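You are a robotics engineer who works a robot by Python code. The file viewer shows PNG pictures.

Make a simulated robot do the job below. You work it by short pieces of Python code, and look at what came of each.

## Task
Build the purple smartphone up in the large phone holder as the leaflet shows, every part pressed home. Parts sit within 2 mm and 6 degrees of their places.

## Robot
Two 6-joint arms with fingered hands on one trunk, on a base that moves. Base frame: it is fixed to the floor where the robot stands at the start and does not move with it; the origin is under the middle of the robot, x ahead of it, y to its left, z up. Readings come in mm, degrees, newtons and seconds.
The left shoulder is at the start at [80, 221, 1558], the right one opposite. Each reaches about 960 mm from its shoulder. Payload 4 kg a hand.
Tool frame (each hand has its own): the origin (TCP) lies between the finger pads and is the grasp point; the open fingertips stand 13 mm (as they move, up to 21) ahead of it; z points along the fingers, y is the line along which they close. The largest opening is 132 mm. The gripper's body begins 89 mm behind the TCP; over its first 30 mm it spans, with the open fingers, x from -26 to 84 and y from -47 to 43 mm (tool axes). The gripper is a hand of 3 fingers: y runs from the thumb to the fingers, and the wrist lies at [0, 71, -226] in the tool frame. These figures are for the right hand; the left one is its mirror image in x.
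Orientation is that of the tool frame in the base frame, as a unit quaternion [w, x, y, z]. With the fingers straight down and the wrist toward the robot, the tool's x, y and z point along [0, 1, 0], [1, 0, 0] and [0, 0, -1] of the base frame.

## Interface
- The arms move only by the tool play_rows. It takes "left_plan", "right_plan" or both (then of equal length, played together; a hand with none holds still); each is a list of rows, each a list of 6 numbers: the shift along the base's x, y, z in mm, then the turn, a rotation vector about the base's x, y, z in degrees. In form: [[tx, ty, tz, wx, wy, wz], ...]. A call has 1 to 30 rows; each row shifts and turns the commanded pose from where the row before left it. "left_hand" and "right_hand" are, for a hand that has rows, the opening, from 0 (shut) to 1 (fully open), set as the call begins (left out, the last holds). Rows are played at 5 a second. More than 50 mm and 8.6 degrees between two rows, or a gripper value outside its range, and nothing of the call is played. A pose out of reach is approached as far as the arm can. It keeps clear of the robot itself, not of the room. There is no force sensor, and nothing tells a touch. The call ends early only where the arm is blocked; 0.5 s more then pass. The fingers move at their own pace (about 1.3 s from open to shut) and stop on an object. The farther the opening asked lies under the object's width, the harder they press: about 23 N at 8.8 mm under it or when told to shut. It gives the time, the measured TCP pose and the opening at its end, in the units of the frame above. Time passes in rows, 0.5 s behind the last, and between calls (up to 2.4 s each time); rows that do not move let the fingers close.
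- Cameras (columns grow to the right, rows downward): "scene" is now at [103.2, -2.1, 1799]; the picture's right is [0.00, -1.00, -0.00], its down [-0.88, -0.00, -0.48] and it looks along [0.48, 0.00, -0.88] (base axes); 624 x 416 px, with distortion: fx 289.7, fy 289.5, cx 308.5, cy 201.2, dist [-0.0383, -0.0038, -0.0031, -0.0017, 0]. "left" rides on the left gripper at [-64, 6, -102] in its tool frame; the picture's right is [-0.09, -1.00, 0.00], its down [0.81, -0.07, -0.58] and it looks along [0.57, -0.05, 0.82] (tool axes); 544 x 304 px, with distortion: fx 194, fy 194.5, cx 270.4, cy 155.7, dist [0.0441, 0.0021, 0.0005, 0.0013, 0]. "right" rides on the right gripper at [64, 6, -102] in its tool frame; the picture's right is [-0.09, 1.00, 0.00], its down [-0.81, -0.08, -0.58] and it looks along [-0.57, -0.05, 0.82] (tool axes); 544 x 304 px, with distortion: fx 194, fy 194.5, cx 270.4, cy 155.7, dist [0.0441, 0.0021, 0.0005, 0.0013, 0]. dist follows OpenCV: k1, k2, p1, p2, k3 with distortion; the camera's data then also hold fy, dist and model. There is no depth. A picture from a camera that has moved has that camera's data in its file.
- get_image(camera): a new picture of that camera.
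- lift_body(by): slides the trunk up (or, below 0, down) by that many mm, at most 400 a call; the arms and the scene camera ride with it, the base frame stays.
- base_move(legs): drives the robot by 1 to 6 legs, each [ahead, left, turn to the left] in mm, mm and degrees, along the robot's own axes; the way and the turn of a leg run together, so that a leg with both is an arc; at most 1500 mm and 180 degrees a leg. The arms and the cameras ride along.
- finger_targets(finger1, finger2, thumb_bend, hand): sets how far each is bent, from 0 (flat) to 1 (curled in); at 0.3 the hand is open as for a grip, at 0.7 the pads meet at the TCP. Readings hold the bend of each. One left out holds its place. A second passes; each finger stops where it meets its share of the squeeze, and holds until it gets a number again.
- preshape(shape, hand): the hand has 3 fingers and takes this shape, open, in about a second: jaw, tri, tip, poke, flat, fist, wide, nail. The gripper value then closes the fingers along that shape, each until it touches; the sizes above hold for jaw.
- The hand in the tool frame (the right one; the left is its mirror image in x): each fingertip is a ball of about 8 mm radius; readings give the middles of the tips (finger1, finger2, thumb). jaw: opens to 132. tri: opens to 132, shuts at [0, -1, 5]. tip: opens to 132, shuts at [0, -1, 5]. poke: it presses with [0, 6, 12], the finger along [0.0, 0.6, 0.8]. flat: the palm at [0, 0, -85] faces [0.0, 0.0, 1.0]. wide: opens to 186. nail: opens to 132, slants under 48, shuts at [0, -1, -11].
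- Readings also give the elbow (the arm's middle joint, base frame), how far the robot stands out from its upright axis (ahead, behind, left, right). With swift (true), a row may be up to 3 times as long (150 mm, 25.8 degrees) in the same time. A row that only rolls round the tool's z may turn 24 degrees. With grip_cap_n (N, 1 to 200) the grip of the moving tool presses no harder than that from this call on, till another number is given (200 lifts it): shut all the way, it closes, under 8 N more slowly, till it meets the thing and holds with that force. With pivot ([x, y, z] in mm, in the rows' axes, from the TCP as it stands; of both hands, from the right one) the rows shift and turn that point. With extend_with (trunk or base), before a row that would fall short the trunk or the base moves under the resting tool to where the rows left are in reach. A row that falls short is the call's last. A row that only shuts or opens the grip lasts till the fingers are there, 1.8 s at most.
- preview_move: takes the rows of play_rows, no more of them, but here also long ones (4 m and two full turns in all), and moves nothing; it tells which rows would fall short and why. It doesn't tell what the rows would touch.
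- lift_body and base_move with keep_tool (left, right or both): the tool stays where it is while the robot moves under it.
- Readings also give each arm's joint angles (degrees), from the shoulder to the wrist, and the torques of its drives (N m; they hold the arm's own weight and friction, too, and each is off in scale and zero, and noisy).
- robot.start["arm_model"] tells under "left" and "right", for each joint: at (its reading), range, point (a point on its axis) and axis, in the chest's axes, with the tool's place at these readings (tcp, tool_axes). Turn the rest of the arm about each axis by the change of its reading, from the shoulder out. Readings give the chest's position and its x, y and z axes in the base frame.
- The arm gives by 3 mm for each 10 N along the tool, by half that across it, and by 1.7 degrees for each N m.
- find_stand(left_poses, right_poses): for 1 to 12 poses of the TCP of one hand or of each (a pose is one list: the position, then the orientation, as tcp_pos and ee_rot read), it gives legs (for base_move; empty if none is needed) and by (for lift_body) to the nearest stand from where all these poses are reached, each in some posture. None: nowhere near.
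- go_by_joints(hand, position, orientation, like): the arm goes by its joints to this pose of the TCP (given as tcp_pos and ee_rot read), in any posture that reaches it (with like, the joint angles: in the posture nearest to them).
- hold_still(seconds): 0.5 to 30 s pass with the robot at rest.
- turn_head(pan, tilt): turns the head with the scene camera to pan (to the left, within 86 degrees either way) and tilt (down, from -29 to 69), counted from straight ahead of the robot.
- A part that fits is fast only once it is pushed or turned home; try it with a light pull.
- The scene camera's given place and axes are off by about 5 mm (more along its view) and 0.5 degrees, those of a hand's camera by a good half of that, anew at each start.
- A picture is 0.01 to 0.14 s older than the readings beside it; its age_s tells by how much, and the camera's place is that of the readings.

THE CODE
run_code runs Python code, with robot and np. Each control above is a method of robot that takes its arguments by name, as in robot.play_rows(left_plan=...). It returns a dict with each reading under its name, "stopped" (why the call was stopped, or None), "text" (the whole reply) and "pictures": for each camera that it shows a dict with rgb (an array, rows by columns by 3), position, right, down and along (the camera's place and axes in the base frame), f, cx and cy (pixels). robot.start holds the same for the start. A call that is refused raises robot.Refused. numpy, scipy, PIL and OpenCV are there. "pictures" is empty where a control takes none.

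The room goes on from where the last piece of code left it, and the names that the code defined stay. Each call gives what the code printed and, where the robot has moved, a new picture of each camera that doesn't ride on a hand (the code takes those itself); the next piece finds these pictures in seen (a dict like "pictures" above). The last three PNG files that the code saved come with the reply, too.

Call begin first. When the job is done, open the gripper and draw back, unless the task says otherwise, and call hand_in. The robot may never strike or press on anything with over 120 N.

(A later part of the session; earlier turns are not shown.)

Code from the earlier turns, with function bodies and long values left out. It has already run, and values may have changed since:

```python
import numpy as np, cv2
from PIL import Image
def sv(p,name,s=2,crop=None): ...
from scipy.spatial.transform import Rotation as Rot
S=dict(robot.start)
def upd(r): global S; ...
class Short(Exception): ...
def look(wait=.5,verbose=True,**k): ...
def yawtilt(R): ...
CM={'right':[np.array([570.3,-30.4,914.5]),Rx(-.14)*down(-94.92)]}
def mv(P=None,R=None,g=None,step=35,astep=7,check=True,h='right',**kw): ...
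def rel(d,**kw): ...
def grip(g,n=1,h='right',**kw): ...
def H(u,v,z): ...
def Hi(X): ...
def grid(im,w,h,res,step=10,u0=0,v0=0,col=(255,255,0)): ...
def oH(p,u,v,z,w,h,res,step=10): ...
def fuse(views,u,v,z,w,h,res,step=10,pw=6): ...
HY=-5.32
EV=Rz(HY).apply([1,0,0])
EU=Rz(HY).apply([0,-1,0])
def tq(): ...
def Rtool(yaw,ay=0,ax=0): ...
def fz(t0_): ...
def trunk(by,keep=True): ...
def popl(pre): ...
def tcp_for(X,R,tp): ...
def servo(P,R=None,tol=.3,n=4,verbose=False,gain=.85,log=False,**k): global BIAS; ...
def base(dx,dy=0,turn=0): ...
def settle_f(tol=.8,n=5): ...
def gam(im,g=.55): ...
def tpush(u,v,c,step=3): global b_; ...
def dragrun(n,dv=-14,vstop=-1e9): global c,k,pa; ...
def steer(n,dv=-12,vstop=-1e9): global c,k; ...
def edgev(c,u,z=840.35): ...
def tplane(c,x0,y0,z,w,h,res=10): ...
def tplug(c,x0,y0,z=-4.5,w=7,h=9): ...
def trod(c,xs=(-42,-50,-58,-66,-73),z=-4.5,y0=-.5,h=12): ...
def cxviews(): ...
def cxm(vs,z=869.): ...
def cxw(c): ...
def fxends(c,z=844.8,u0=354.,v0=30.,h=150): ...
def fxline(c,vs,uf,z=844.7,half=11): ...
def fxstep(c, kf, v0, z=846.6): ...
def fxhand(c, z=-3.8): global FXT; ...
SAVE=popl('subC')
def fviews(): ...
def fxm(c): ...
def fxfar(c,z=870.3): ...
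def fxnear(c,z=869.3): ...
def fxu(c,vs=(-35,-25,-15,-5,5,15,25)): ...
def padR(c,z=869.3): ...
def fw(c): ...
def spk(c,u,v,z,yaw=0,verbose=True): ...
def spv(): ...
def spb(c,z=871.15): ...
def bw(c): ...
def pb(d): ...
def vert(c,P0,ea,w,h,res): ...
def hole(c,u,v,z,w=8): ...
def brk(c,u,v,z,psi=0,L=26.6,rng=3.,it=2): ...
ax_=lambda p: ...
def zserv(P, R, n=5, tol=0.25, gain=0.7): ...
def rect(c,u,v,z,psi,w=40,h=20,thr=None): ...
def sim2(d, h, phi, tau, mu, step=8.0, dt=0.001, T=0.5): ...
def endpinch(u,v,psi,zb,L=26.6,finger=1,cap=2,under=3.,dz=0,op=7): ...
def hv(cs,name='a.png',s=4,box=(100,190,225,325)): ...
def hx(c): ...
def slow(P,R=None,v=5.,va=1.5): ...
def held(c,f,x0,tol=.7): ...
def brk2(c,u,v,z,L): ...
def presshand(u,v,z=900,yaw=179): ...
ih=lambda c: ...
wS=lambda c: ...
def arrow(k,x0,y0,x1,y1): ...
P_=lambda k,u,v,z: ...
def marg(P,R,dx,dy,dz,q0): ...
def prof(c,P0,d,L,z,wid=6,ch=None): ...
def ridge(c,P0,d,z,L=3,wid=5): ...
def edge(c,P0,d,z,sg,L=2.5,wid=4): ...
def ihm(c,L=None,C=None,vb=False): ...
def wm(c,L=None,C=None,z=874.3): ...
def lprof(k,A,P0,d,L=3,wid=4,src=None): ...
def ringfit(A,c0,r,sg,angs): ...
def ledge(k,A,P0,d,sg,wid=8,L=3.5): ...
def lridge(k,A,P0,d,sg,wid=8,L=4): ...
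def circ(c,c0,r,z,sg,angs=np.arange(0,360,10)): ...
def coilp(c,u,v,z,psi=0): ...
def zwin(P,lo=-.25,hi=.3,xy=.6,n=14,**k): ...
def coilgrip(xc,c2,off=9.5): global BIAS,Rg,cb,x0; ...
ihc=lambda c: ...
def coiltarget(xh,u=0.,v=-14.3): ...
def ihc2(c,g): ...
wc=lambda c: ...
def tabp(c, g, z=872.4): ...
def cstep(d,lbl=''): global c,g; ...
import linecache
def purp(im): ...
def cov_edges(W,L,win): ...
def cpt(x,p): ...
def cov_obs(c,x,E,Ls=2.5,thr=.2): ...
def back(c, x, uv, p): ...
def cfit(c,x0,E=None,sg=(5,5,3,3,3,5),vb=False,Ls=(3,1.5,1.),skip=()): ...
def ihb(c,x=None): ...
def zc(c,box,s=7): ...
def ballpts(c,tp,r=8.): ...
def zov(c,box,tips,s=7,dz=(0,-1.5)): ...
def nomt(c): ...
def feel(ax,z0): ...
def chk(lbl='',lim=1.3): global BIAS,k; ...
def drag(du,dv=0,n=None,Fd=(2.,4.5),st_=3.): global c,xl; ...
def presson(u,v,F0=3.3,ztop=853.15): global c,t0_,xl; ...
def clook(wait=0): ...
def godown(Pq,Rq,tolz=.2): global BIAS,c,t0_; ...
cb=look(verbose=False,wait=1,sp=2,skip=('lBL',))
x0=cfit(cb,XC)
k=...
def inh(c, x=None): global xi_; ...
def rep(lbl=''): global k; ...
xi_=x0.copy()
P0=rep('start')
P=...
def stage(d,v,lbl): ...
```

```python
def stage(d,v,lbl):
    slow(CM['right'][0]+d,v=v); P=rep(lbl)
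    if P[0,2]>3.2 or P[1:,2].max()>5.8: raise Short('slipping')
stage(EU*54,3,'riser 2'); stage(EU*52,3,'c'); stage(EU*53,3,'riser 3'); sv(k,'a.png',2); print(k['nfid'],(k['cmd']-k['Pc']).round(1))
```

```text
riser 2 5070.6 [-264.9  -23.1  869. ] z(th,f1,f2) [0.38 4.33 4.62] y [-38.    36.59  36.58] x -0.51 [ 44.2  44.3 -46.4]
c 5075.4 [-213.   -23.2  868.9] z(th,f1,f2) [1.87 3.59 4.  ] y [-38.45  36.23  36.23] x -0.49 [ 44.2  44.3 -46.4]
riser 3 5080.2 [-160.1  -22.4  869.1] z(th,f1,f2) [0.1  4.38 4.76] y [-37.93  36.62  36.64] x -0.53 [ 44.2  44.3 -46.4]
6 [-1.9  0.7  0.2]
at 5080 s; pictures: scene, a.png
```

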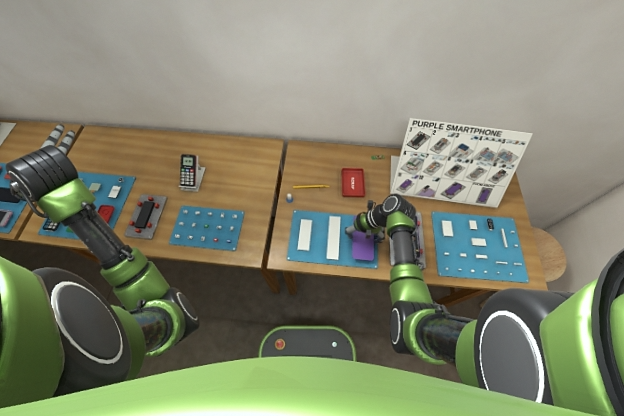

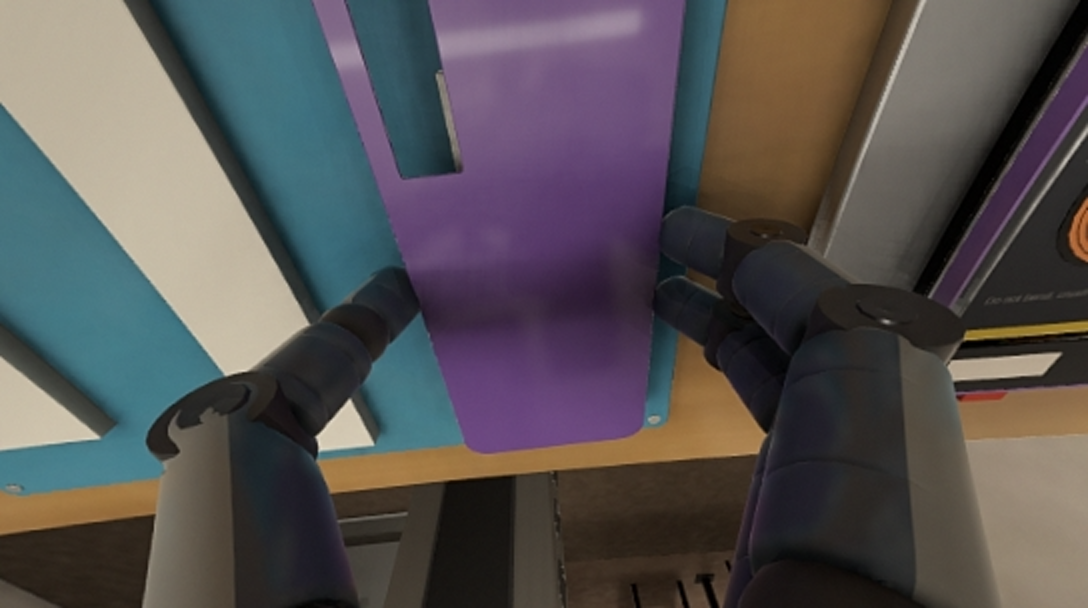

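```python
SAVE.update(popl('bt')); SAVE.update(popl('mf'))
def hand_for(xin,xt):
    def RT(x): return Rot.from_rotvec(np.radians(x[3]*EU+x[4]*EV+x[5]*np.array([0,0,1.]))),H(*x[:3])
    Ri,Pi=RT(xin); Rt_,Pt_=RT(xt); T=Rt_*Ri.inv(); return Pt_+T.apply(cb['Pc']-Pi),T*cb['Rcor']
XT=np.array([.15,.2,873.85,0,0,0.]); xin=xi_.copy(); xin[4]-=.5; xin[0]-=.15; print(xin)
PT,R2=hand_for(xin,XT); print(Hi(PT).round(2),(yawtilt(R2)-[HY,0,0]).round(2))
stage(np.array([0,0,21.5]),2,'up'); BIAS=k['cmd']-k['Pc']
slow(H(-80,-8,891)+BIAS,R2,v=3); rep('half'); BIAS=k['cmd']-k['Pc']
slow(np.r_[PT[:2],891]+BIAS,R2,v=3); rep('over'); BIAS=k['cmd']-k['Pc']; print(k['nfid'],BIAS.round(1))
slow(PT+BIAS+[0,0,9],R2,v=1.5); k5=servo(PT+[0,0,9],R2,n=1,tol=.25,verbose=True); rep(); print(cfit(k5,XT+[0,0,9,0,0,0],vb=True)); sv(k5,'a.png',2)
```

```text
[-385.87  -27.37  851.06    1.02   -0.08    0.04]
[  0.83  -0.6  876.21] [-90.05  -2.84   1.17]
up 5083.7 [-160.2  -22.5  890.8] z(th,f1,f2) [1.29 3.44 3.85] y [-38.45  36.23  36.19] x -0.82 [ 44.2  44.3 -46.4]
half 5091.9 [-78.9  -8.2 890.7] z(th,f1,f2) [1.44 1.23 1.81] y [-38.65  36.05  36.05] x -0.72 [ 44.2  44.3 -46.4]
over 5099.4 [  1.6  -0.8 889.6] z(th,f1,f2) [0.47 4.62 5.01] y [-38.16  36.38  36.44] x -0.26 [ 44.2  44.3 -46.4]
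8 [-1.1  2.4  1.6]
loc {'lBR': 0.3, 'lTR': 0.43} {'frisL': (9, -0.05), 'frisR': (10, -0.07), 'frisT': (3, 0.03), 'plateL': (10, -0.04), 'plateR': (6, 0.1), 'matLB': (1, 0.03), 'sTLL': (3, -0.03), 'sTLB': (1, 0.07), 'sTRR': (3, -0.12), 'sTRB': (1, 0.3), 'sBLL': (3, -0.06), 'sBLB': (1, -0.14), 'sBRR': (3, 0.03), 'sBRB': (1, 0.1)} d [-0.07 -0.1   0.7  -0.06 -0.08  0.06] sig [0.08 0.05 0.07 0.03 0.06 0.03]
loc {'lBR': 0.15, 'lTR': 0.47} {'frisL': (8, -0.07), 'frisR': (10, -0.06), 'frisT': (3, -0.0), 'plateL': (10, -0.01), 'plateR': (6, 0.05), 'matLB': (1, 0.03), 'sTLL': (3, -0.03), 'sTLB': (1, -0.05), 'sTRR': (3, -0.17), 'sTRB': (2, 0.28), 'sBLL': (3, -0.1), 'sBLB': (1, -0.23), 'sBRR': (3, 0.06), 'sBRB': (2, 0.06)} d [-0.58  0.11 -0.26 -0.02 -0.16  0.13] sig [0.08 0.05 0.07 0.03 0.05 0.03]
servo [0.71, -1.3, 884.71] [-89.96, -2.81, 0.97] err [ 0.68 -0.18  0.5 ] n 9 bias [-0.2  2.3  1.3]
 5102.7 [  0.7  -1.3 884.7] z(th,f1,f2) [0.23 4.62 4.99] y [-38.05  36.47  36.56] x -0.11 [ 44.2  44.3 -46.4]
cfit n 36 rms 1.42 sig [0.1  0.1  0.12 0.09 0.37 0.09]
[  0.07  -0.01 882.15   0.16   0.6    0.26]
at 5103 s; pictures: scene, a.png
```

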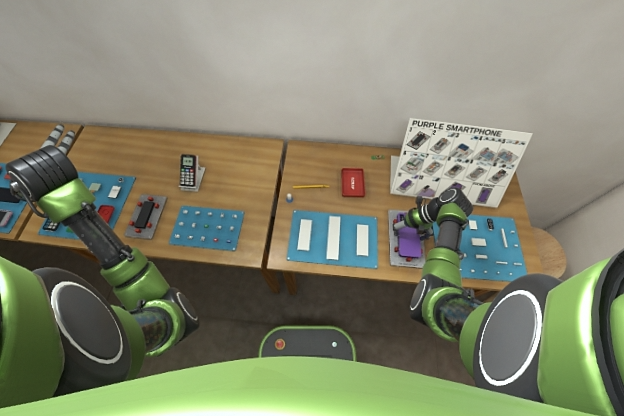

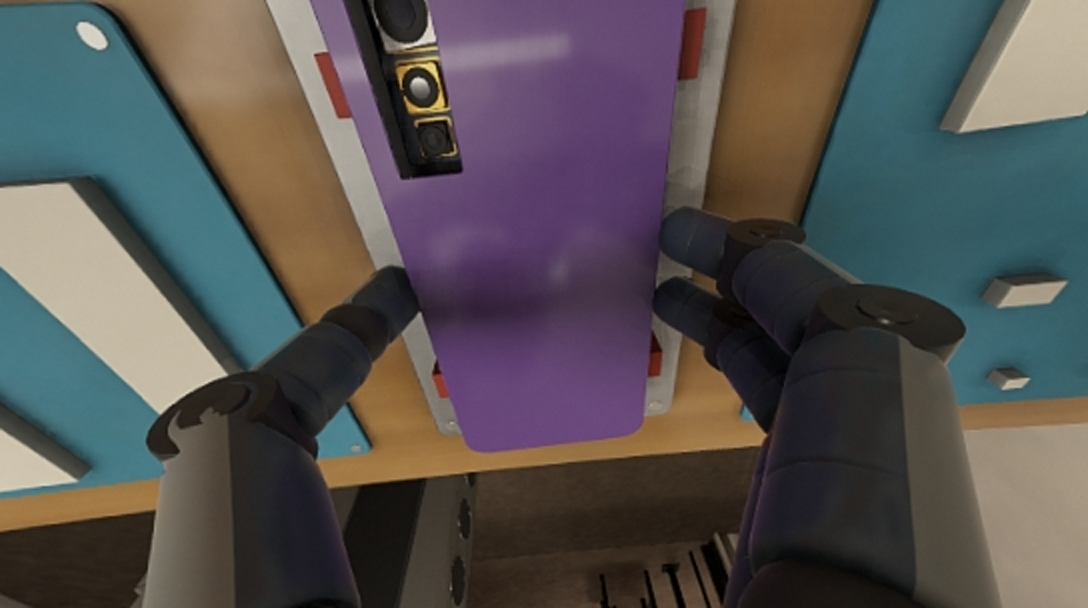

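```python
slow(PT+BIAS+[0,0,4.5],R2,v=1.2); c=servo(PT+[0,0,4.5],R2,n=1,tol=.25); t0_=tq(); xw=cfit(c,XT+[0,0,4.5,0,0,0]); print(xw)
for i in range(12):
    e=H(*XT[:2],0)-H(*xw[:2],0); rel([np.clip(e[0]*.4,-.25,.25),np.clip(e[1]*.4,-.25,.25),-.7],step=1,check=False); c=look(verbose=False,wait=0,sp=1.5); F=fz(t0_); xw=cfit(c,xw-[0,0,.5,0,0,0]); print(Hi(c['Pc']).round(2),round(F,1),xw,np.array(S['right_fingertips'])[:,1])
    if F>3.5 or xw[2]<874.1 or c['Pc'][2]<876.0: break
sv(c,'a.png',2)
```

```text
servo [1.17, -0.29, 880.65] [-89.94, -2.74, 0.95] err [-0.28  0.37  0.05] n 9 bias [-0.3  1.9  1.3]
[  0.13   0.96 877.9    0.12   0.68   0.2 ]
[  1.15  -0.31 880.62] -0.0 [  0.16   0.97 877.91   0.13   0.73   0.25] [ 44.2  44.3 -46.4]
[  0.84  -0.4  880.16] 0.0 [ -0.12   0.86 877.48   0.1    0.78   0.22] [ 44.2  44.3 -46.4]
[  1.05  -0.57 879.32] 0.4 [ -0.07   0.7  876.61   0.09   0.66   0.23] [ 44.2  44.3 -46.4]
[  0.8   -0.85 877.95] -0.1 [ -0.45   0.32 875.14   0.09   0.45   0.19] [ 44.2  44.3 -46.4]
[  0.91  -0.73 877.62] 1.6 [ -0.32   0.48 874.79   0.15   0.41   0.24] [ 44.2  44.3 -46.4]
[  1.3   -0.7  877.38] 1.0 [ -0.21   0.44 874.64  -0.12  -0.44   0.24] [ 44.2  43.5 -46.4]
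[  1.67  -1.02 876.79] 2.6 [  0.27   0.23 873.93  -0.38   0.4    0.3 ] [ 43.3  43.5 -47. ]
at 5110 s; pictures: scene, a.png
```

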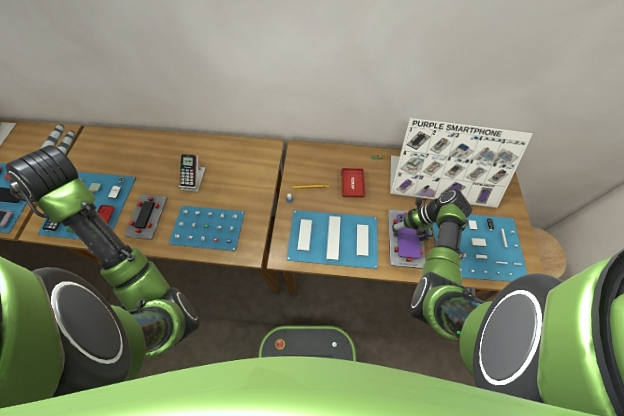

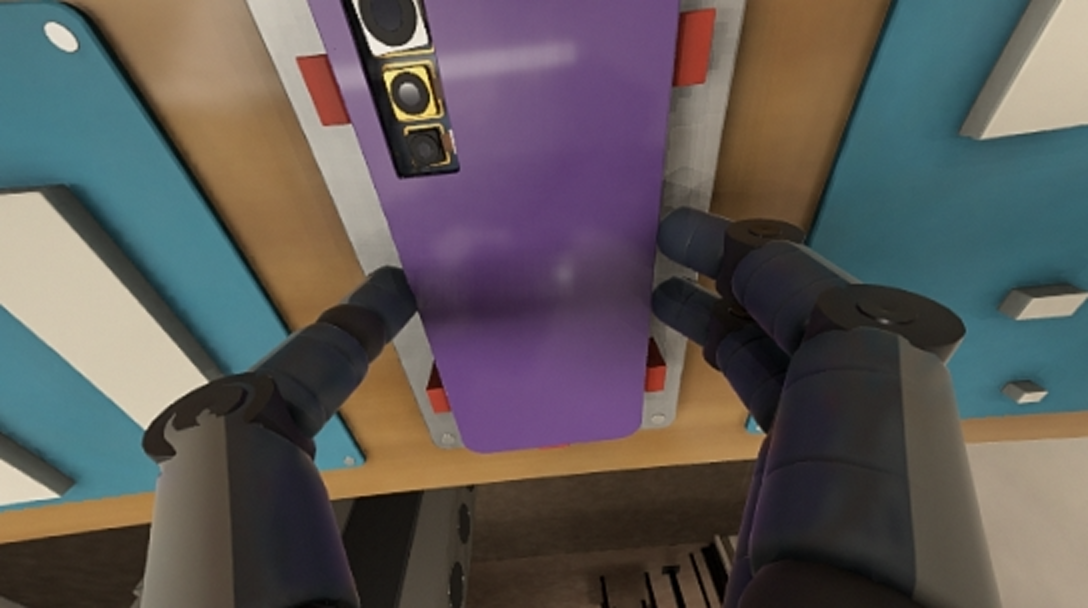

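```python
grip(86/132,6,grip_cap_n=200); c=look(verbose=False); print(cfit(c,XT),Hi(c['Pc']).round(2)); rel([0,0,22],step=5,check=False); c=look(verbose=False,sp=1.5); xl=cfit(c,XT,vb=True); print(xl); VK=[c]
rel(EV*35,step=12); c=look(verbose=False,sp=1.5); print(cfit(c,XT,vb=True),c['nfid']); VK.append(c)
Image.fromarray(gam(fuse(VK,0,0,873.85,100,190,5,10),.7)).save('a.png')
```

```text
[ -0.14  -0.61 873.05   0.29  -2.53   0.04] [  2.37  -1.67 875.72]
cfit n 33 rms 1.65 sig [0.1  0.1  0.15 0.14 0.45 0.09]
[  0.37  -0.37 873.12  -0.35  -0.6    0.1 ]
cfit n 44 rms 2.01 sig [0.1  0.08 0.16 0.13 0.41 0.09]
[  0.55   0.22 873.25  -0.48  -0.01   0.22] 12
at 5116 s; pictures: scene, a.png
```

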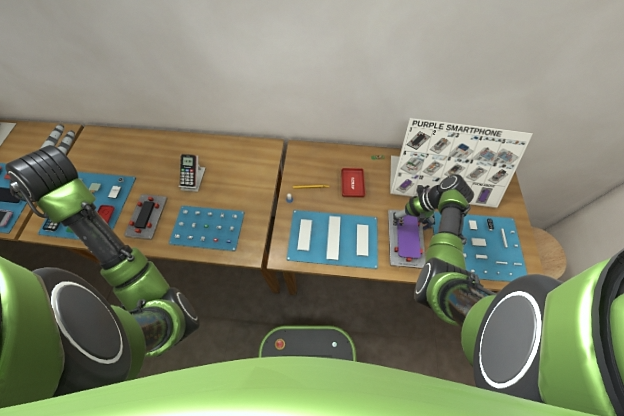

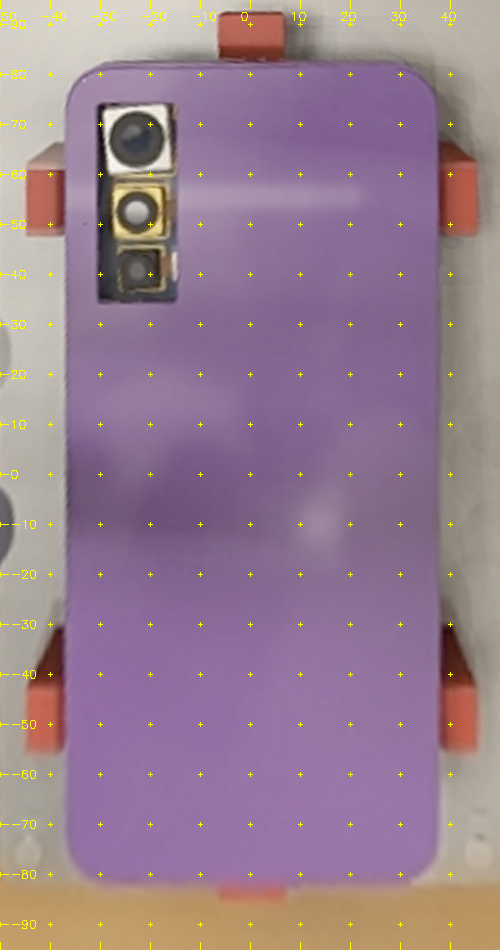

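```python
grip(0,8,grip_cap_n=200); Rd=Rtool(HY-90,0,5); FS=(5,5,1,.3,.3,5)
def presshome(u,v,ztop,Fm=10,watch=None,n=14):
    global c,t0_
    Pd=tcp_for(H(u,v,ztop),Rd,[0,2.6,12.0]); mv(Pd+BIAS+[0,0,7],Rd,step=10); c=servo(Pd+[0,0,7],Rd,n=1); mv(Pd+BIAS+[0,0,2],Rd,step=2,check=False); c=look(verbose=False); t0_=tq(); print('  before',watch(c))
    for i in range(n):
        rel([0,0,-.8],step=1,check=False); c=look(verbose=False,wait=0,sp=2.5); F=fz(t0_); print('  ',(Hi(c['Pc'])-Hi(Pd)).round(2),c['nfid'],round(F,1),watch(c))
        if F>Fm: break
    upd(robot.hold_still(seconds=1.5)); mv(Pd+BIAS+[0,0,7],Rd,step=2,check=False); c=look(verbose=False,sp=2.5); print('  after',watch(c))
wc=lambda c: cfit(c,XT,sg=FS)
presshome(0,0,873.85,watch=wc)
```

```text
servo [-1.7, 0.24, 892.79] [-89.85, 5.16, -0.66] err [-0.26 -0.14  0.24] n 8 bias [-0.5  1.9  1.5]
  before [  0.57  -0.21 873.13  -0.3   -0.17   0.26]
   [0.66 0.29 1.78] 8 -0.1 [  0.5   -0.28 873.08  -0.27  -0.25   0.2 ]
   [0.55 0.13 0.92] 8 -0.1 [  0.52  -0.27 873.24  -0.32  -0.39   0.24]
   [0.49 0.09 0.23] 8 -0.1 [  0.53  -0.26 873.4   -0.49  -0.36   0.27]
   [ 0.51  0.08 -0.12] 8 0.2 [  0.56  -0.23 873.3   -0.33  -0.29   0.28]
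   [ 0.57  0.14 -0.41] 8 3.0 [  0.42  -0.21 873.43  -0.4   -0.62   0.28]
   [ 0.68  0.6  -0.74] 7 5.0 [  0.21   0.31 873.27  -0.49  -0.36   0.27]
   [ 0.76  0.58 -0.87] 8 4.0 [  0.27   0.31 873.22  -0.36  -0.3    0.3 ]
   [ 0.91  0.5  -1.08] 7 7.9 [  0.29   0.32 873.12  -0.31  -0.24   0.32]
   [ 1.01  0.5  -1.21] 9 9.0 [  0.19   0.24 873.12  -0.29  -0.35   0.21]
   [ 0.99  0.49 -1.22] 9 8.3 [  0.16   0.22 873.09  -0.25  -0.32   0.15]
   [ 1.    0.52 -1.3 ] 9 10.3 [  0.23   0.27 873.1   -0.27  -0.31   0.22]
  after [  0.37   0.33 873.22  -0.29  -0.15   0.24]
at 5132 s; pictures: scene
```

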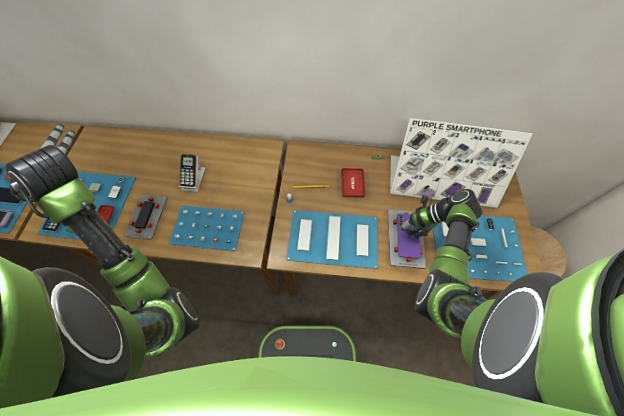

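```python
Pd=tcp_for(H(0,-5,873.85),Rd,[0,2.6,12.0]); mv(Pd+BIAS+[0,0,2],Rd,step=2,check=False); c=look(verbose=False); t0_=tq(); print(wc(c))
for i in range(8):
    rel([0,0,-.6],step=1,check=False); c=look(verbose=False,wait=0,sp=2.5); F=fz(t0_)
    if F>2 or c['Pc'][2]-Pd[2]<-.45: break
print((Hi(c['Pc'])-Hi(Pd)).round(2),round(F,1),wc(c)); p0=c['Pc'].copy()
for i in range(8):
    rel(-EU*.6,step=1,check=False); c=look(verbose=False,wait=0,sp=2.5); w_=wc(c); print((Hi(c['Pc'])-Hi(Pd)).round(2),round(fz(t0_),1),w_,np.array(S['right_fingertips'])[:,1])
    if w_[0]<-.9 or (p0-c['Pc'])@EU>2.6: break
rel([0,0,5],step=1.5,check=False); c=look(verbose=False,sp=2.5); print(wc(c))
```

```text
[  0.15   0.33 873.28  -0.28  -0.63   0.22]
[ 0.23  0.15 -0.59] 0.7 [  0.3    0.42 873.31  -0.38  -0.16   0.3 ]
[ 0.25  0.17 -0.57] 0.4 [  0.3    0.4  873.35  -0.37  -0.19   0.26] [ 2.6  2.1 -0.8]
[ 0.23  0.17 -0.59] 0.1 [  0.28   0.44 873.33  -0.41  -0.17   0.27] [ 2.6  2.1 -0.8]
[-0.83  0.46 -0.75] 0.3 [  0.34   0.41 873.17  -0.3   -0.21   0.31] [ 2.6  2.1 -0.8]
[-1.65  0.86 -0.7 ] 0.9 [  0.3    0.33 873.11  -0.29  -0.19   0.27] [ 2.6  2.1 -0.8]
[-2.07  0.82 -0.7 ] 0.6 [  0.23   0.34 873.11  -0.34  -0.2    0.25] [ 2.6  2.1 -0.8]
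[-2.83  0.71 -0.71] 0.8 [  0.29   0.35 873.18  -0.26  -0.21   0.28] [ 2.6  2.1 -0.8]
[  0.24   0.26 873.25  -0.33  -0.21   0.19]
at 5140 s; pictures: scene
```

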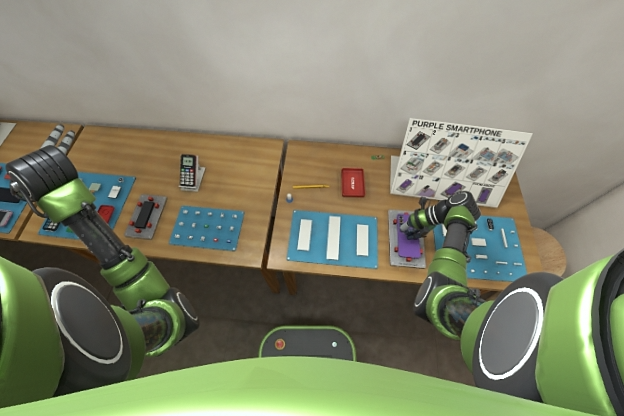

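```python
def rubtest(u,v,ztop,watch,d,F0=2.8,lim=1.1,dist=3.):
    global c,t0_
    Pd=tcp_for(H(u,v,ztop),Rd,[0,2.6,12.0]); mv(Pd+BIAS+[0,0,5],Rd,step=5,check=False); mv(Pd+BIAS+[0,0,2],Rd,step=2,check=False); c=look(verbose=False); t0_=tq(); w0=watch(c); print(w0)
    for i in range(10):
        rel([0,0,-.6],step=1,check=False); c=look(verbose=False,wait=0,sp=2.5); F=fz(t0_)
        if F>F0: break
    print((Hi(c['Pc'])-Hi(Pd)).round(2),round(F,1),watch(c)); p0=c['Pc'].copy()
    for i in range(12):
        rel(d*.6,step=1,check=False); c=look(verbose=False,wait=0,sp=2.5); w_=watch(c); print((Hi(c['Pc'])-Hi(Pd)).round(2),round(fz(t0_),1),w_,np.array(S['right_fingertips'])[:,1])
        if np.hypot(*(w_[:2]-w0[:2]))>lim or (c['Pc']-p0)@d>dist: break
    rel([0,0,6],step=1.5,check=False); c=look(verbose=False,sp=2.5); print(watch(c))
rubtest(0,-5,873.85,wc,-EU)
```

```text
[  0.27   0.38 873.17  -0.3   -0.13   0.23]
[ 0.26  0.56 -0.84] 3.6 [  0.23   0.34 873.15  -0.27  -0.31   0.27]
[ 0.28  0.57 -0.81] 2.5 [  0.21   0.32 873.14  -0.27  -0.34   0.25] [ 2.6  2.1 -0.8]
[-0.04  0.61 -0.61] -0.2 [  0.28   0.41 873.34  -0.34  -0.3    0.31] [ 2.6  2.1 -0.8]
[-0.38  0.67 -0.6 ] -0.0 [  0.29   0.37 873.29  -0.36  -0.28   0.29] [ 2.6  2.1 -0.8]
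[-1.17  0.58 -0.75] 0.8 [  0.28   0.37 873.07  -0.34  -0.26   0.29] [ 2.6  2.1 -0.8]
[-1.95  0.49 -0.79] 0.2 [  0.24   0.28 873.02  -0.32  -0.15   0.22] [ 2.6  2.1 -0.8]
[-2.03  0.48 -0.8 ] 0.3 [  0.33   0.37 873.11  -0.3   -0.16   0.31] [ 2.6  2.1 -0.8]
[-2.91  0.36 -0.78] 1.0 [  0.31   0.41 873.17  -0.29  -0.22   0.31] [ 2.6  2.1 -0.8]
[  0.32   0.31 873.38  -0.5   -0.14   0.26]
at 5149 s; pictures: scene
```

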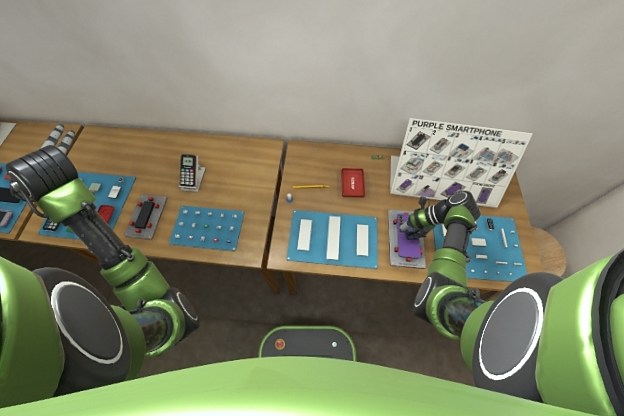

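```python
rel([0,0,18],step=6)
out=[]
for i in range(100,522):
    L=''.join(linecache.getlines('code%d'%i))
    if 'grip_cap_n' in L and ('cb=' in L or 'cb =' in L or 'cg=' in L):
        ls=[l.strip() for l in L.split('\n') if 'tcp_for' in l or ('grip_cap_n' in l and 'cap_n=200' not in l)]
        out.append('## %d '%i+' | '.join(l[:210] for l in ls))
print('\n'.join(out)[-9000:])
```

```text
=30); fset(G,op+1,PARK) | playc('right',[[0.]*6],grip_cap_n=cap); fset(G,-over,PARK); settle_f(); cb=look(verbose=False,wait=0); t1=S['right_fingertips']
## 189 playc('right',[[0.]*6],grip_cap_n=30); fset(G,op,PARK) | playc('right',[[0.]*6],grip_cap_n=cap); fset(G,-over,PARK); upd(robot.hold_still(seconds=wait)); settle_f(); cb=look(verbose=False,wait=0); t1=S['right_fingertips']
## 190 playc('right',[[0.]*6],grip_cap_n=30); fset(G,2.5); c2=look(verbose=False); rel([0,0,10],step=4); c3=look(verbose=False)
## 204 grip(25/132,2,grip_cap_n=30); c1=look(verbose=False); shield_dots(c1,113,-18.4,846.2) | grip(9/132,3,grip_cap_n=5); upd(robot.hold_still(seconds=2.5)); cb=look(verbose=False); print(S['right_finger_gap'],S['right_fingertips'],Hi(cb['Pc']).round(2)); shield_dots(cb,113,-18.4,846.2)
## 206 R=Rtool(HY-90+sp[2],0,tilt); P=tcp_for(H(sp[0],sp[1]+.3,z),R,[0,cy,0]); P[2]=z | grip(gap/132,3,grip_cap_n=cap); upd(robot.hold_still(seconds=2)); cb=look(verbose=False); print(S['right_finger_gap'],S['right_fingertips'],Hi(cb['Pc']).round(2)); s=shield_dots(cb,sp[0],sp[1],846.2,m=2)
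## 207 grip(25/132,2,grip_cap_n=30); c2=look(verbose=False); shield_dots(c2,14.7,52.5,869.9,m=3)
## 223 grip(3/132,3,grip_cap_n=5); upd(robot.hold_still(seconds=2.5)); cb=look(verbose=False); print(S['right_finger_gap'],S['right_fingertips'],nails(cb)); s=shield_dots(cb,111,-15,846.2,-3,m=3)
## 253 grip(12/132,3,grip_cap_n=5); upd(robot.hold_still(seconds=1.5)); k1=look(verbose=False); print(S['right_finger_gap'],S['right_fingertips']) | grip(2/132,3,grip_cap_n=5); upd(robot.hold_still(seconds=2.5)); cb=look(verbose=False); print(S['right_finger_gap'],S['right_fingertips'],Hi(cb['Pc']).round(2))
## 255 R=Rtool(HY+180+up[2],0,tilt); P=tcp_for(H(up[0]+6.2,up[1],z),R,[0,cy,0]) | grip(g/132,3,grip_cap_n=cap); upd(robot.hold_still(seconds=2.5)); k=look(verbose=False); out.append(k); print(g,S['right_finger_gap'],S['right_fingertips'],Hi(k['Pc']).round(2))
## 264 rel([0,0,-.3],check=False); grip(11/132,3,grip_cap_n=3); upd(robot.hold_still(seconds=3)); cb=look(verbose=False); print(S['right_fingertips'],S['right_finger_gap'],Hi(cb['Pc']).round(2))
## 267 grip(1/132,3,grip_cap_n=2); upd(robot.hold_still(seconds=4)); cb=look(verbose=False); print(S['right_finger_gap'],S['right_fingertips'],nails(cb)); ks=[]
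## 312 R=down(HY+181.8); P=tcp_for(H(87.3,np.polyval(k,87.3),840.45),R,[0,-.5,0]); settle_f(); print(S['right_fingertips']) | grip(5/132,3,grip_cap_n=3); upd(robot.hold_still(seconds=2)); k1=look(verbose=False); print(S['right_fingertips']) | grip(0,3,grip_cap_n=6); upd(robot.hold_still(seconds=3)); cb=look(verbose=False); print(S['right_fingertips'],Hi(cb['Pc']).round(2))
## 374 grip(5/132,3,grip_cap_n=3); upd(robot.hold_still(seconds=1)); k1=look(verbose=False,wait=0); print('5',S['right_fingertips'],tplug(k1,17.5,-.5),trod(k1)) | grip(0,3,grip_cap_n=6); upd(robot.hold_still(seconds=1.5)); cb=look(verbose=False,wait=0); t_=S['time']; p0,s0=tplug(cb,17.5,-.5); print('shut',S['right_fingertips'],p0,s0,trod(cb),Hi(cb['Pc']).round(2)) | aH=float(np.clip(aH,-8,8)); R3=Rtool(HY+90+aH); PT=tcp_for(H(UT,-63.35,0),R3,[p2[0]-.2,np.polyval(kk,p2[0]),0]); PT[2]=867.1
## 377 grip(5/132,3,grip_cap_n=2); upd(robot.hold_still(seconds=1)); k1=look(verbose=False,wait=0); print('5',S['right_fingertips'],tplug(k1,15,.3,z=ZR)) | grip(0,3,grip_cap_n=2); upd(robot.hold_still(seconds=.8)); cb=look(verbose=False,wait=0); t_=S['time']; p0,s0=tplug(cb,15,.3,z=ZR); print('shut',S['right_fingertips'],S['right_finger_gap'],p0,s0,trod(cb,z=ZR,xs
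## 392 grip(0,3,grip_cap_n=2); upd(robot.hold_still(seconds=2.5)); cb=look(verbose=False,wait=0); t_=S['time']; print('shut',S['right_fingertips'],S['right_finger_gap'],fxhand(cb),Hi(cb['Pc']).round(2))
## 402 Rg=Rtool(HY+180,0,4); Pg=tcp_for(H(141.2,-50.05,855.6),Rg,[0,-1.5,-4.1]) | grip(0,3,grip_cap_n=2); upd(robot.hold_still(seconds=2.5)); cb=look(verbose=False,wait=0); t_=S['time']; print('shut',S['right_fingertips'],S['right_finger_gap'],spk(cb,140,-50,855.6))
## 408 Rg=Rtool(HY+90); Pg=tcp_for(H(155.25,50.05,859.2),Rg,[0,.3,5.1]) | grip(0,3,grip_cap_n=7); upd(robot.hold_still(seconds=1)); cb=look(verbose=False,wait=0); t_=S['time']; print('shut',S['right_fingertips'],S['right_finger_gap']); xb=objfit([cb],BTL,BC,BC,0,thr=.6,tilt=False)
## 410 grip(76/132,4,grip_cap_n=200); xo=x.copy(); Rg=Rtool(HY+90+x[5],0,-.4); Pg=tcp_for(np.r_[x[:2],854.9],Rg,[0,.3,4.5]) | grip(0,3,grip_cap_n=6); upd(robot.hold_still(seconds=1)); cb=look(verbose=False,wait=0); t_=S['time']; print('shut',S['right_fingertips'],S['right_finger_gap']); xb=objfit([cb],BTL,BC,xo[:3],xo[5],thr=.6)
## 422 grip(0,3,grip_cap_n=2); upd(robot.hold_still(seconds=2.5)); cb=look(verbose=False,wait=0); t_=S['time']; print('shut',S['right_fingertips'],S['right_finger_gap'],pb(brk(cb,393,-66.8,855.15)))
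## 425 Pg=tcp_for(H(393.15,-67.7,855.15),Rg,[0,-1.5,-4.9]) | grip(0,3,grip_cap_n=2); upd(robot.hold_still(seconds=2.5)); cb=look(verbose=False,wait=0); t_=S['time']; print('shut',S['right_fingertips'],S['right_finger_gap'],Hi(cb['Pc']).round(2))
## 431 mv(H(30,-64,905),step=15); grip(14/132,4); Pg=tcp_for(H(393.25,-66.35,854.85),Rg,TP) | grip(0,3,grip_cap_n=2); upd(robot.hold_still(seconds=2.)); cb=look(verbose=False,wait=0); t_=S['time']; print('shut',S['right_fingertips'],S['right_finger_gap'],Hi(cb['Pc']).round(2))
## 442 Rg=Rtool(HY+90+xb[2]-19.9,0,3); TPn=np.array([6,-1.7,-4.0]); Pg=tcp_for(H(*xb[:2],ZB),Rg,TPn) | Rg=Rtool(HY+90+xb[2]-19.9,0,3); Pg=tcp_for(H(*xb[:2],ZB),Rg,TPn) | grip(0,3,grip_cap_n=1.5); upd(robot.hold_still(seconds=2.5)); cb=look(verbose=False,wait=0); t_=S['time']; print('shut',S['right_fingertips'],S['right_finger_gap'],Hi(cb['Pc']).round(2))
## 445 Rg=Rtool(HY+90+xb[2]-19.9,0,2); TPn=np.array([6,-1.7,-3.65]); Pg=tcp_for(H(*xb[:2],ZB),Rg,TPn) | Rg=Rtool(HY+90+xb[2]-19.9,0,2); Pg=tcp_for(H(*xb[:2],ZB),Rg,TPn) | grip(17/132,3,grip_cap_n=2); upd(robot.hold_still(seconds=1)); cb=look(verbose=False,wait=0); print(S['right_fingertips'],S['right_finger_gap'],Hi(cb['Pc']).round(2),brk(cb,*xb[:2],ZB,xb[2])); cs.append(cb)
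## 446 grip(13/132,3,grip_cap_n=2); cs=[]
## 449 Rg=Rtool(HY+90+xb[2]-19.9,0,2.5); TPn=np.array([5.9,-1.3,-5.1]); Pg=tcp_for(H(*xb[:2],ZB),Rg,TPn); print(Hi(Pg).round(2)) | grip(14/132,4,grip_cap_n=2); cb=look(verbose=False,wait=1); x0=brk(cb,*xb[:2],ZB,xb[2]); print(S['right_fingertips'],S['right_finger_gap'],Hi(cb['Pc']).round(2),x0); cs.append(cb); t_=S['time']
## 460 Rg=Rtool(HY+90+psi-skew,0,2.5*33/(g0+16.2)); TPn=np.array([5.9*s,-1.3,-5.1-dz]); Pg=tcp_for(H(u,v,zb+2.8),Rg,TPn) | grip((g0-under)/132,4,grip_cap_n=cap); cb=look(verbose=False,wait=1); print('g0',round(g0,1),S['right_fingertips'],S['right_finger_gap'],Hi(cb['Pc']).round(2)); return ca,cb
## 474 
## 490 popl('mf'); grip(0,4,grip_cap_n=6); upd(robot.hold_still(seconds=2.)); cb=look(verbose=False,wait=0); t_=S['time']; print(S['right_fingertips'],S['right_finger_gap'],Hi(cb['Pc']).round(2))
## 502 grip(32/132,5,grip_cap_n=2); cb=look(verbose=False,wait=1); t_=S['time']; x0=coilp(cb,263,74,ZC,2); print(S['right_fingertips'],S['right_finger_gap'],Hi(cb['Pc']).round(2),x0)
## 504 Rg=Rtool(HY-90+xc[2],0,1.6); TPc=np.array([0,-1.6,-5.0]); Pg=tcp_for(H(*(xc[:2]+ax_(90+xc[2])*10.5),852.8),Rg,TPc); print(Hi(Pg).round(2)) | grip(29.5/132,5,grip_cap_n=2); cb=look(verbose=False,wait=1); t_=S['time']; x0=coilp(cb,262.5,74,ZC,2); print(S['right_fingertips'],S['right_finger_gap'],Hi(cb['Pc']).round(2),x0)
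## 509 Rg=Rtool(HY-90+xc[2],0,1.6); Pg=tcp_for(H(*(xc[:2]+ax_(90+xc[2])*off),852.8),Rg,[0,-1.6,-4.9]); grip(41/132,4,grip_cap_n=200); BIAS=c2['cmd']-c2['Pc'] | grip(29.5/132,5,grip_cap_n=2); cb=look(verbose=False,wait=1); x0=coilp(cb,*xc[:2],ZC,xc[2]); print(S['right_fingertips'],S['right_finger_gap'],Hi(cb['Pc']).round(2),x0) | playc('right',[[float(x) for x in EU*du/3]+[0,0,0]]*3+[[0.]*6]*2,g/132,grip_cap_n=2); c=look(verbose=False); cs.append(c); print(g,Hi(c['Pc']).round(2),coilp(c,*w0[:2],ZC,w0[2]),S['right_fingertips'])
at 5150 s; pictures: scene
```

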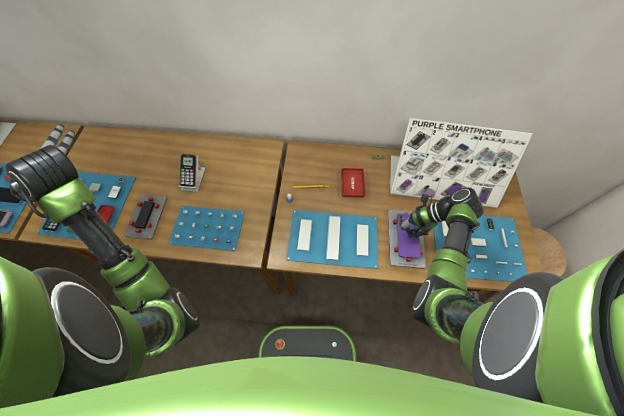

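```python
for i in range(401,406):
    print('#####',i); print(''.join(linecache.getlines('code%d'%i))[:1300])
mv(H(0,0,915),HY-90,step=10); base(0,-270); grip(60/132,4,grip_cap_n=200); upd(robot.preshape(shape='nail',hand='right')); grip(24/132,6); settle_f(); print(S['right_fingertips'],S['right_finger_gap'])
q0=np.array(S['right_joint angles'],float)
for dx,dy in ((0,0),(20,0),(0,-30),(20,-30)):
    print(dx,dy,[[marg(P,Rtool(HY-90,0,4),dx,dy,dz,q0) for P in (H(321.5,82.5,849),H(321.5,82.5,885),H(-22.5,55,878),H(-22.5,55,900))] for dz in (0,-20,-40)])
```

```text
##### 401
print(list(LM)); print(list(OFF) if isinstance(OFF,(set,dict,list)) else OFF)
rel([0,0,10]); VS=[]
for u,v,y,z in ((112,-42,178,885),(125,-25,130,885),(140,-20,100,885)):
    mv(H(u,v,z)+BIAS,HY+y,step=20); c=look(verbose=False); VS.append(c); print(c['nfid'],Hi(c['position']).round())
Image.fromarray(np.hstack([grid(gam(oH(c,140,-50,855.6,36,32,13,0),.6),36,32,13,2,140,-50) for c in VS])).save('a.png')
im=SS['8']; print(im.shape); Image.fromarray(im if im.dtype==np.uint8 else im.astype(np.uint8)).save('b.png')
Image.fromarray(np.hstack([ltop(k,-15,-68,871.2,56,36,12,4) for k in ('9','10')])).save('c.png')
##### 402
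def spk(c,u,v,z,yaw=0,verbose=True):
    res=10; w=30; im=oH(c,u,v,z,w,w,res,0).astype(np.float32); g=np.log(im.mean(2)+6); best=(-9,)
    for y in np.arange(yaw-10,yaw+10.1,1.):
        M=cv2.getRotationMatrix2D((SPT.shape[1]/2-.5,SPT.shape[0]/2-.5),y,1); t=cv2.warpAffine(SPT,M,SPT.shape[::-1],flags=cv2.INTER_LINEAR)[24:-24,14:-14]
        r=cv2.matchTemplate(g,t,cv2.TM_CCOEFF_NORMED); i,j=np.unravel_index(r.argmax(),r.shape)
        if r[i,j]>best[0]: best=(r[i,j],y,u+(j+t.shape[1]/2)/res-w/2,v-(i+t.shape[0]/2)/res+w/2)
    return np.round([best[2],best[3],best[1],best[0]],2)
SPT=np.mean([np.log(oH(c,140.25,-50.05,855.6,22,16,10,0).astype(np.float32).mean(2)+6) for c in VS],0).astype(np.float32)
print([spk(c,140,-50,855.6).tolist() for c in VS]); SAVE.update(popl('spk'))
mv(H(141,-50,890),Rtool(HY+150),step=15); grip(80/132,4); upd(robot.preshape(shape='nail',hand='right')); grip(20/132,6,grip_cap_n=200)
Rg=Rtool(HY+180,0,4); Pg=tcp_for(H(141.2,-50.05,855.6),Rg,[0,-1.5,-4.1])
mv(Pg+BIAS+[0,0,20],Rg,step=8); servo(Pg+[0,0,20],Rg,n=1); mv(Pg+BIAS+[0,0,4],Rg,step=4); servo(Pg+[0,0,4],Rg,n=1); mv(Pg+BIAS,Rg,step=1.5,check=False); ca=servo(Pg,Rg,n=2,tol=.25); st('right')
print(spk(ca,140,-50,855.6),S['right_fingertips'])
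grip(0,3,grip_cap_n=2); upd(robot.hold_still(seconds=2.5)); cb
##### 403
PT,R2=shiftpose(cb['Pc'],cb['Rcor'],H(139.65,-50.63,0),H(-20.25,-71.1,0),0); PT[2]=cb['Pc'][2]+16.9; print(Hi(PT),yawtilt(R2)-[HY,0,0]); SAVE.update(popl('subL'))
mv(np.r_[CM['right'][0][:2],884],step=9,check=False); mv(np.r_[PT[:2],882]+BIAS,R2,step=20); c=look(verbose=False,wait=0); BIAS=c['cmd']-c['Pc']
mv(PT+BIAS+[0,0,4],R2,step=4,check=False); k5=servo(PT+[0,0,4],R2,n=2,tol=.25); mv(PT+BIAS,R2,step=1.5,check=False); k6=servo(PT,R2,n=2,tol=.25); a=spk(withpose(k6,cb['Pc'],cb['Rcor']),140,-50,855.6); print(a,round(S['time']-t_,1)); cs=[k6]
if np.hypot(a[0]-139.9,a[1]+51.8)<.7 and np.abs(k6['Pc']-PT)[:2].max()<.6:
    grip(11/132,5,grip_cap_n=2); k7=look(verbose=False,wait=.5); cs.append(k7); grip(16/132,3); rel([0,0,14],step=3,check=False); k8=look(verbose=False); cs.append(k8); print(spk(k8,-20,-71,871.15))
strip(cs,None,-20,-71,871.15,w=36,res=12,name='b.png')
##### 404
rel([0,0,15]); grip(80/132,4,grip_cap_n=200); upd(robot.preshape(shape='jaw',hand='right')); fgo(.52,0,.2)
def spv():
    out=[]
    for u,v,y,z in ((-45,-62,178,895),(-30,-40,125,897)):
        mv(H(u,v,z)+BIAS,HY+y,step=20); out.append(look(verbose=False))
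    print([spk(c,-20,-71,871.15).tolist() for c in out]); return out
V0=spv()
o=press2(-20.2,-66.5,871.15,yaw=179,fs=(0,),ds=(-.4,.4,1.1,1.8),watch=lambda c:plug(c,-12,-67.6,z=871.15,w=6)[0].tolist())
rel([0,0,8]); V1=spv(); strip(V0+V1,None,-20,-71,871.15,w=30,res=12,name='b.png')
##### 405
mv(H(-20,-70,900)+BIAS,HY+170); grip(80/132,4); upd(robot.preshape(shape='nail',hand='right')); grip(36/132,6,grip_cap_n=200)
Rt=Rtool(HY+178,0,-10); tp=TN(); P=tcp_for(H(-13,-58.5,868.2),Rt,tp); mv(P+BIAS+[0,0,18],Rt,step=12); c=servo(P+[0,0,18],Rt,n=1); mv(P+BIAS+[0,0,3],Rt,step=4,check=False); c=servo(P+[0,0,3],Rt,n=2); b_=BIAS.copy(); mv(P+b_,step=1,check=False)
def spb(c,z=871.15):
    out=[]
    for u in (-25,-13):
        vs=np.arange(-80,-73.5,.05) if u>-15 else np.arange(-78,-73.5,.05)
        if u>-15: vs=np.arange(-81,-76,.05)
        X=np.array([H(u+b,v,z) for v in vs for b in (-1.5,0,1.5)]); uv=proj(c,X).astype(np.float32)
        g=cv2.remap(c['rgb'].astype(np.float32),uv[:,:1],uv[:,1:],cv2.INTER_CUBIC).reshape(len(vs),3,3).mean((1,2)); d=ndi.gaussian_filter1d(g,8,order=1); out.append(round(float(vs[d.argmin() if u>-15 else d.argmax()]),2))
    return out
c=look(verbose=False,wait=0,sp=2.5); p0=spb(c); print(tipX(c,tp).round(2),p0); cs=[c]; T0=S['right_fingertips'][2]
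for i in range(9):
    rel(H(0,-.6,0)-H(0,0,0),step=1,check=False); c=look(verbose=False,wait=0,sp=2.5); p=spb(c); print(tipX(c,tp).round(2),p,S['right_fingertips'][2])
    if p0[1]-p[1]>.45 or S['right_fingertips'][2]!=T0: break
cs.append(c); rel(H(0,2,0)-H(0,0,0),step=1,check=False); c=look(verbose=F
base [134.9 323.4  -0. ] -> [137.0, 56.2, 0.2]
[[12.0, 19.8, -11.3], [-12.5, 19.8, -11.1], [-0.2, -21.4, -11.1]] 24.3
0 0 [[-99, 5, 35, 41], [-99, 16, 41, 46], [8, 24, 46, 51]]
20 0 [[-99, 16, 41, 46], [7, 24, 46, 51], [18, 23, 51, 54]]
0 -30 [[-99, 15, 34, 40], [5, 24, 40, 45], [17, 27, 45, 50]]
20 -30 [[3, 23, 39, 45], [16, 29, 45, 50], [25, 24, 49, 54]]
at 5160 s; pictures: scene
```

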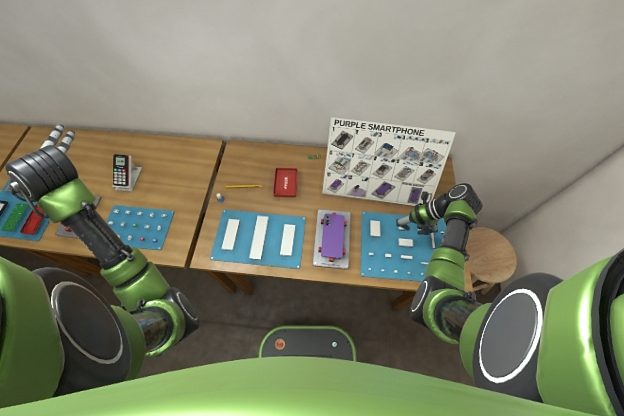

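```python
trunk(-40); base(5,-40); VL=[]
for u,v,y,z in ((321,82,-90,890),(321,55,-90,875),(300,70,-110,880)):
    mv(H(u,v,z),HY+y,step=20); c=look(sp=3); VL.append(c); print(c['nfid'],Hi(c['position']).round(),c['sig'][:3].round(2),S['right_joint angles'],(c['cmd']-c['Pc']).round(1))
BIAS=c['cmd']-c['Pc']
Image.fromarray(np.hstack([grid(gam(oH(c,321.5,82,854,40,60,12,0),.6),40,60,12,5,321.5,82) for c in VL])).save('a.png'); sv(VL[0],'b.png',2)
```

```text
trunk 1580.0 -> 1542.1 read-cmd [-0.4  1.3  0.7]
base [136.   53.4   0.1] -> [142.2, 14.0, 0.1]
loc {'rTR': 0.06, 'rBR': 0.12, 'lens1': 0.13, 'lens2': 0.07, 'risL': 0.03, 'risB': 0.17, 'risC': 0.77} {'matRR': (3, 0.02)} d [-0.58  0.57  0.7   0.01 -0.03  0.09] sig [0.12 0.16 0.21 0.11 0.07 0.05]
7 [327. 143. 992.] [0.12 0.16 0.21] [27.5, 19.9, 0.0, 62.1, 37.1, -97.7, 67.7] [ 0.7 -0.7 -1.1]
loc {'rBR': 0.49, 'lens1': 0.27, 'lens2': 0.3, 'ris2': 0.05, 'ris3': 0.68, 'risS': 0.23, 'risL': 0.08, 'risC': 0.36} {'matRR': (7, -0.0), 'matRT': (7, 0.04)} d [-0.46  0.51  0.53 -0.08  0.11  0.11] sig [0.07 0.14 0.19 0.1  0.08 0.04]
9 [327. 116. 977.] [0.07 0.14 0.19] [28.7, 16.1, 0.0, 65.2, 36.7, -97.8, 66.3] [ 0.6 -0.5 -1. ]
loc {'rTL': 0.59, 'lens1': 0.03, 'lens2': 0.02, 'ris3': 0.31, 'risB': 0.3, 'risB2': 0.11, 'risC': 0.66} {'matRL': (2, -0.01), 'matRR': (6, 0.04)} d [-1.11  0.78  0.84 -0.14  0.1   0.03] sig [0.11 0.11 0.08 0.05 0.13 0.05]
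8 [327. 124. 982.] [0.11 0.11 0.08] [26.3, 12.4, 0.0, 71.2, 40.3, -85.4, 85.0] [ 1.1 -1.  -1.2]
at 5169 s; pictures: scene, a.png, b.png
```

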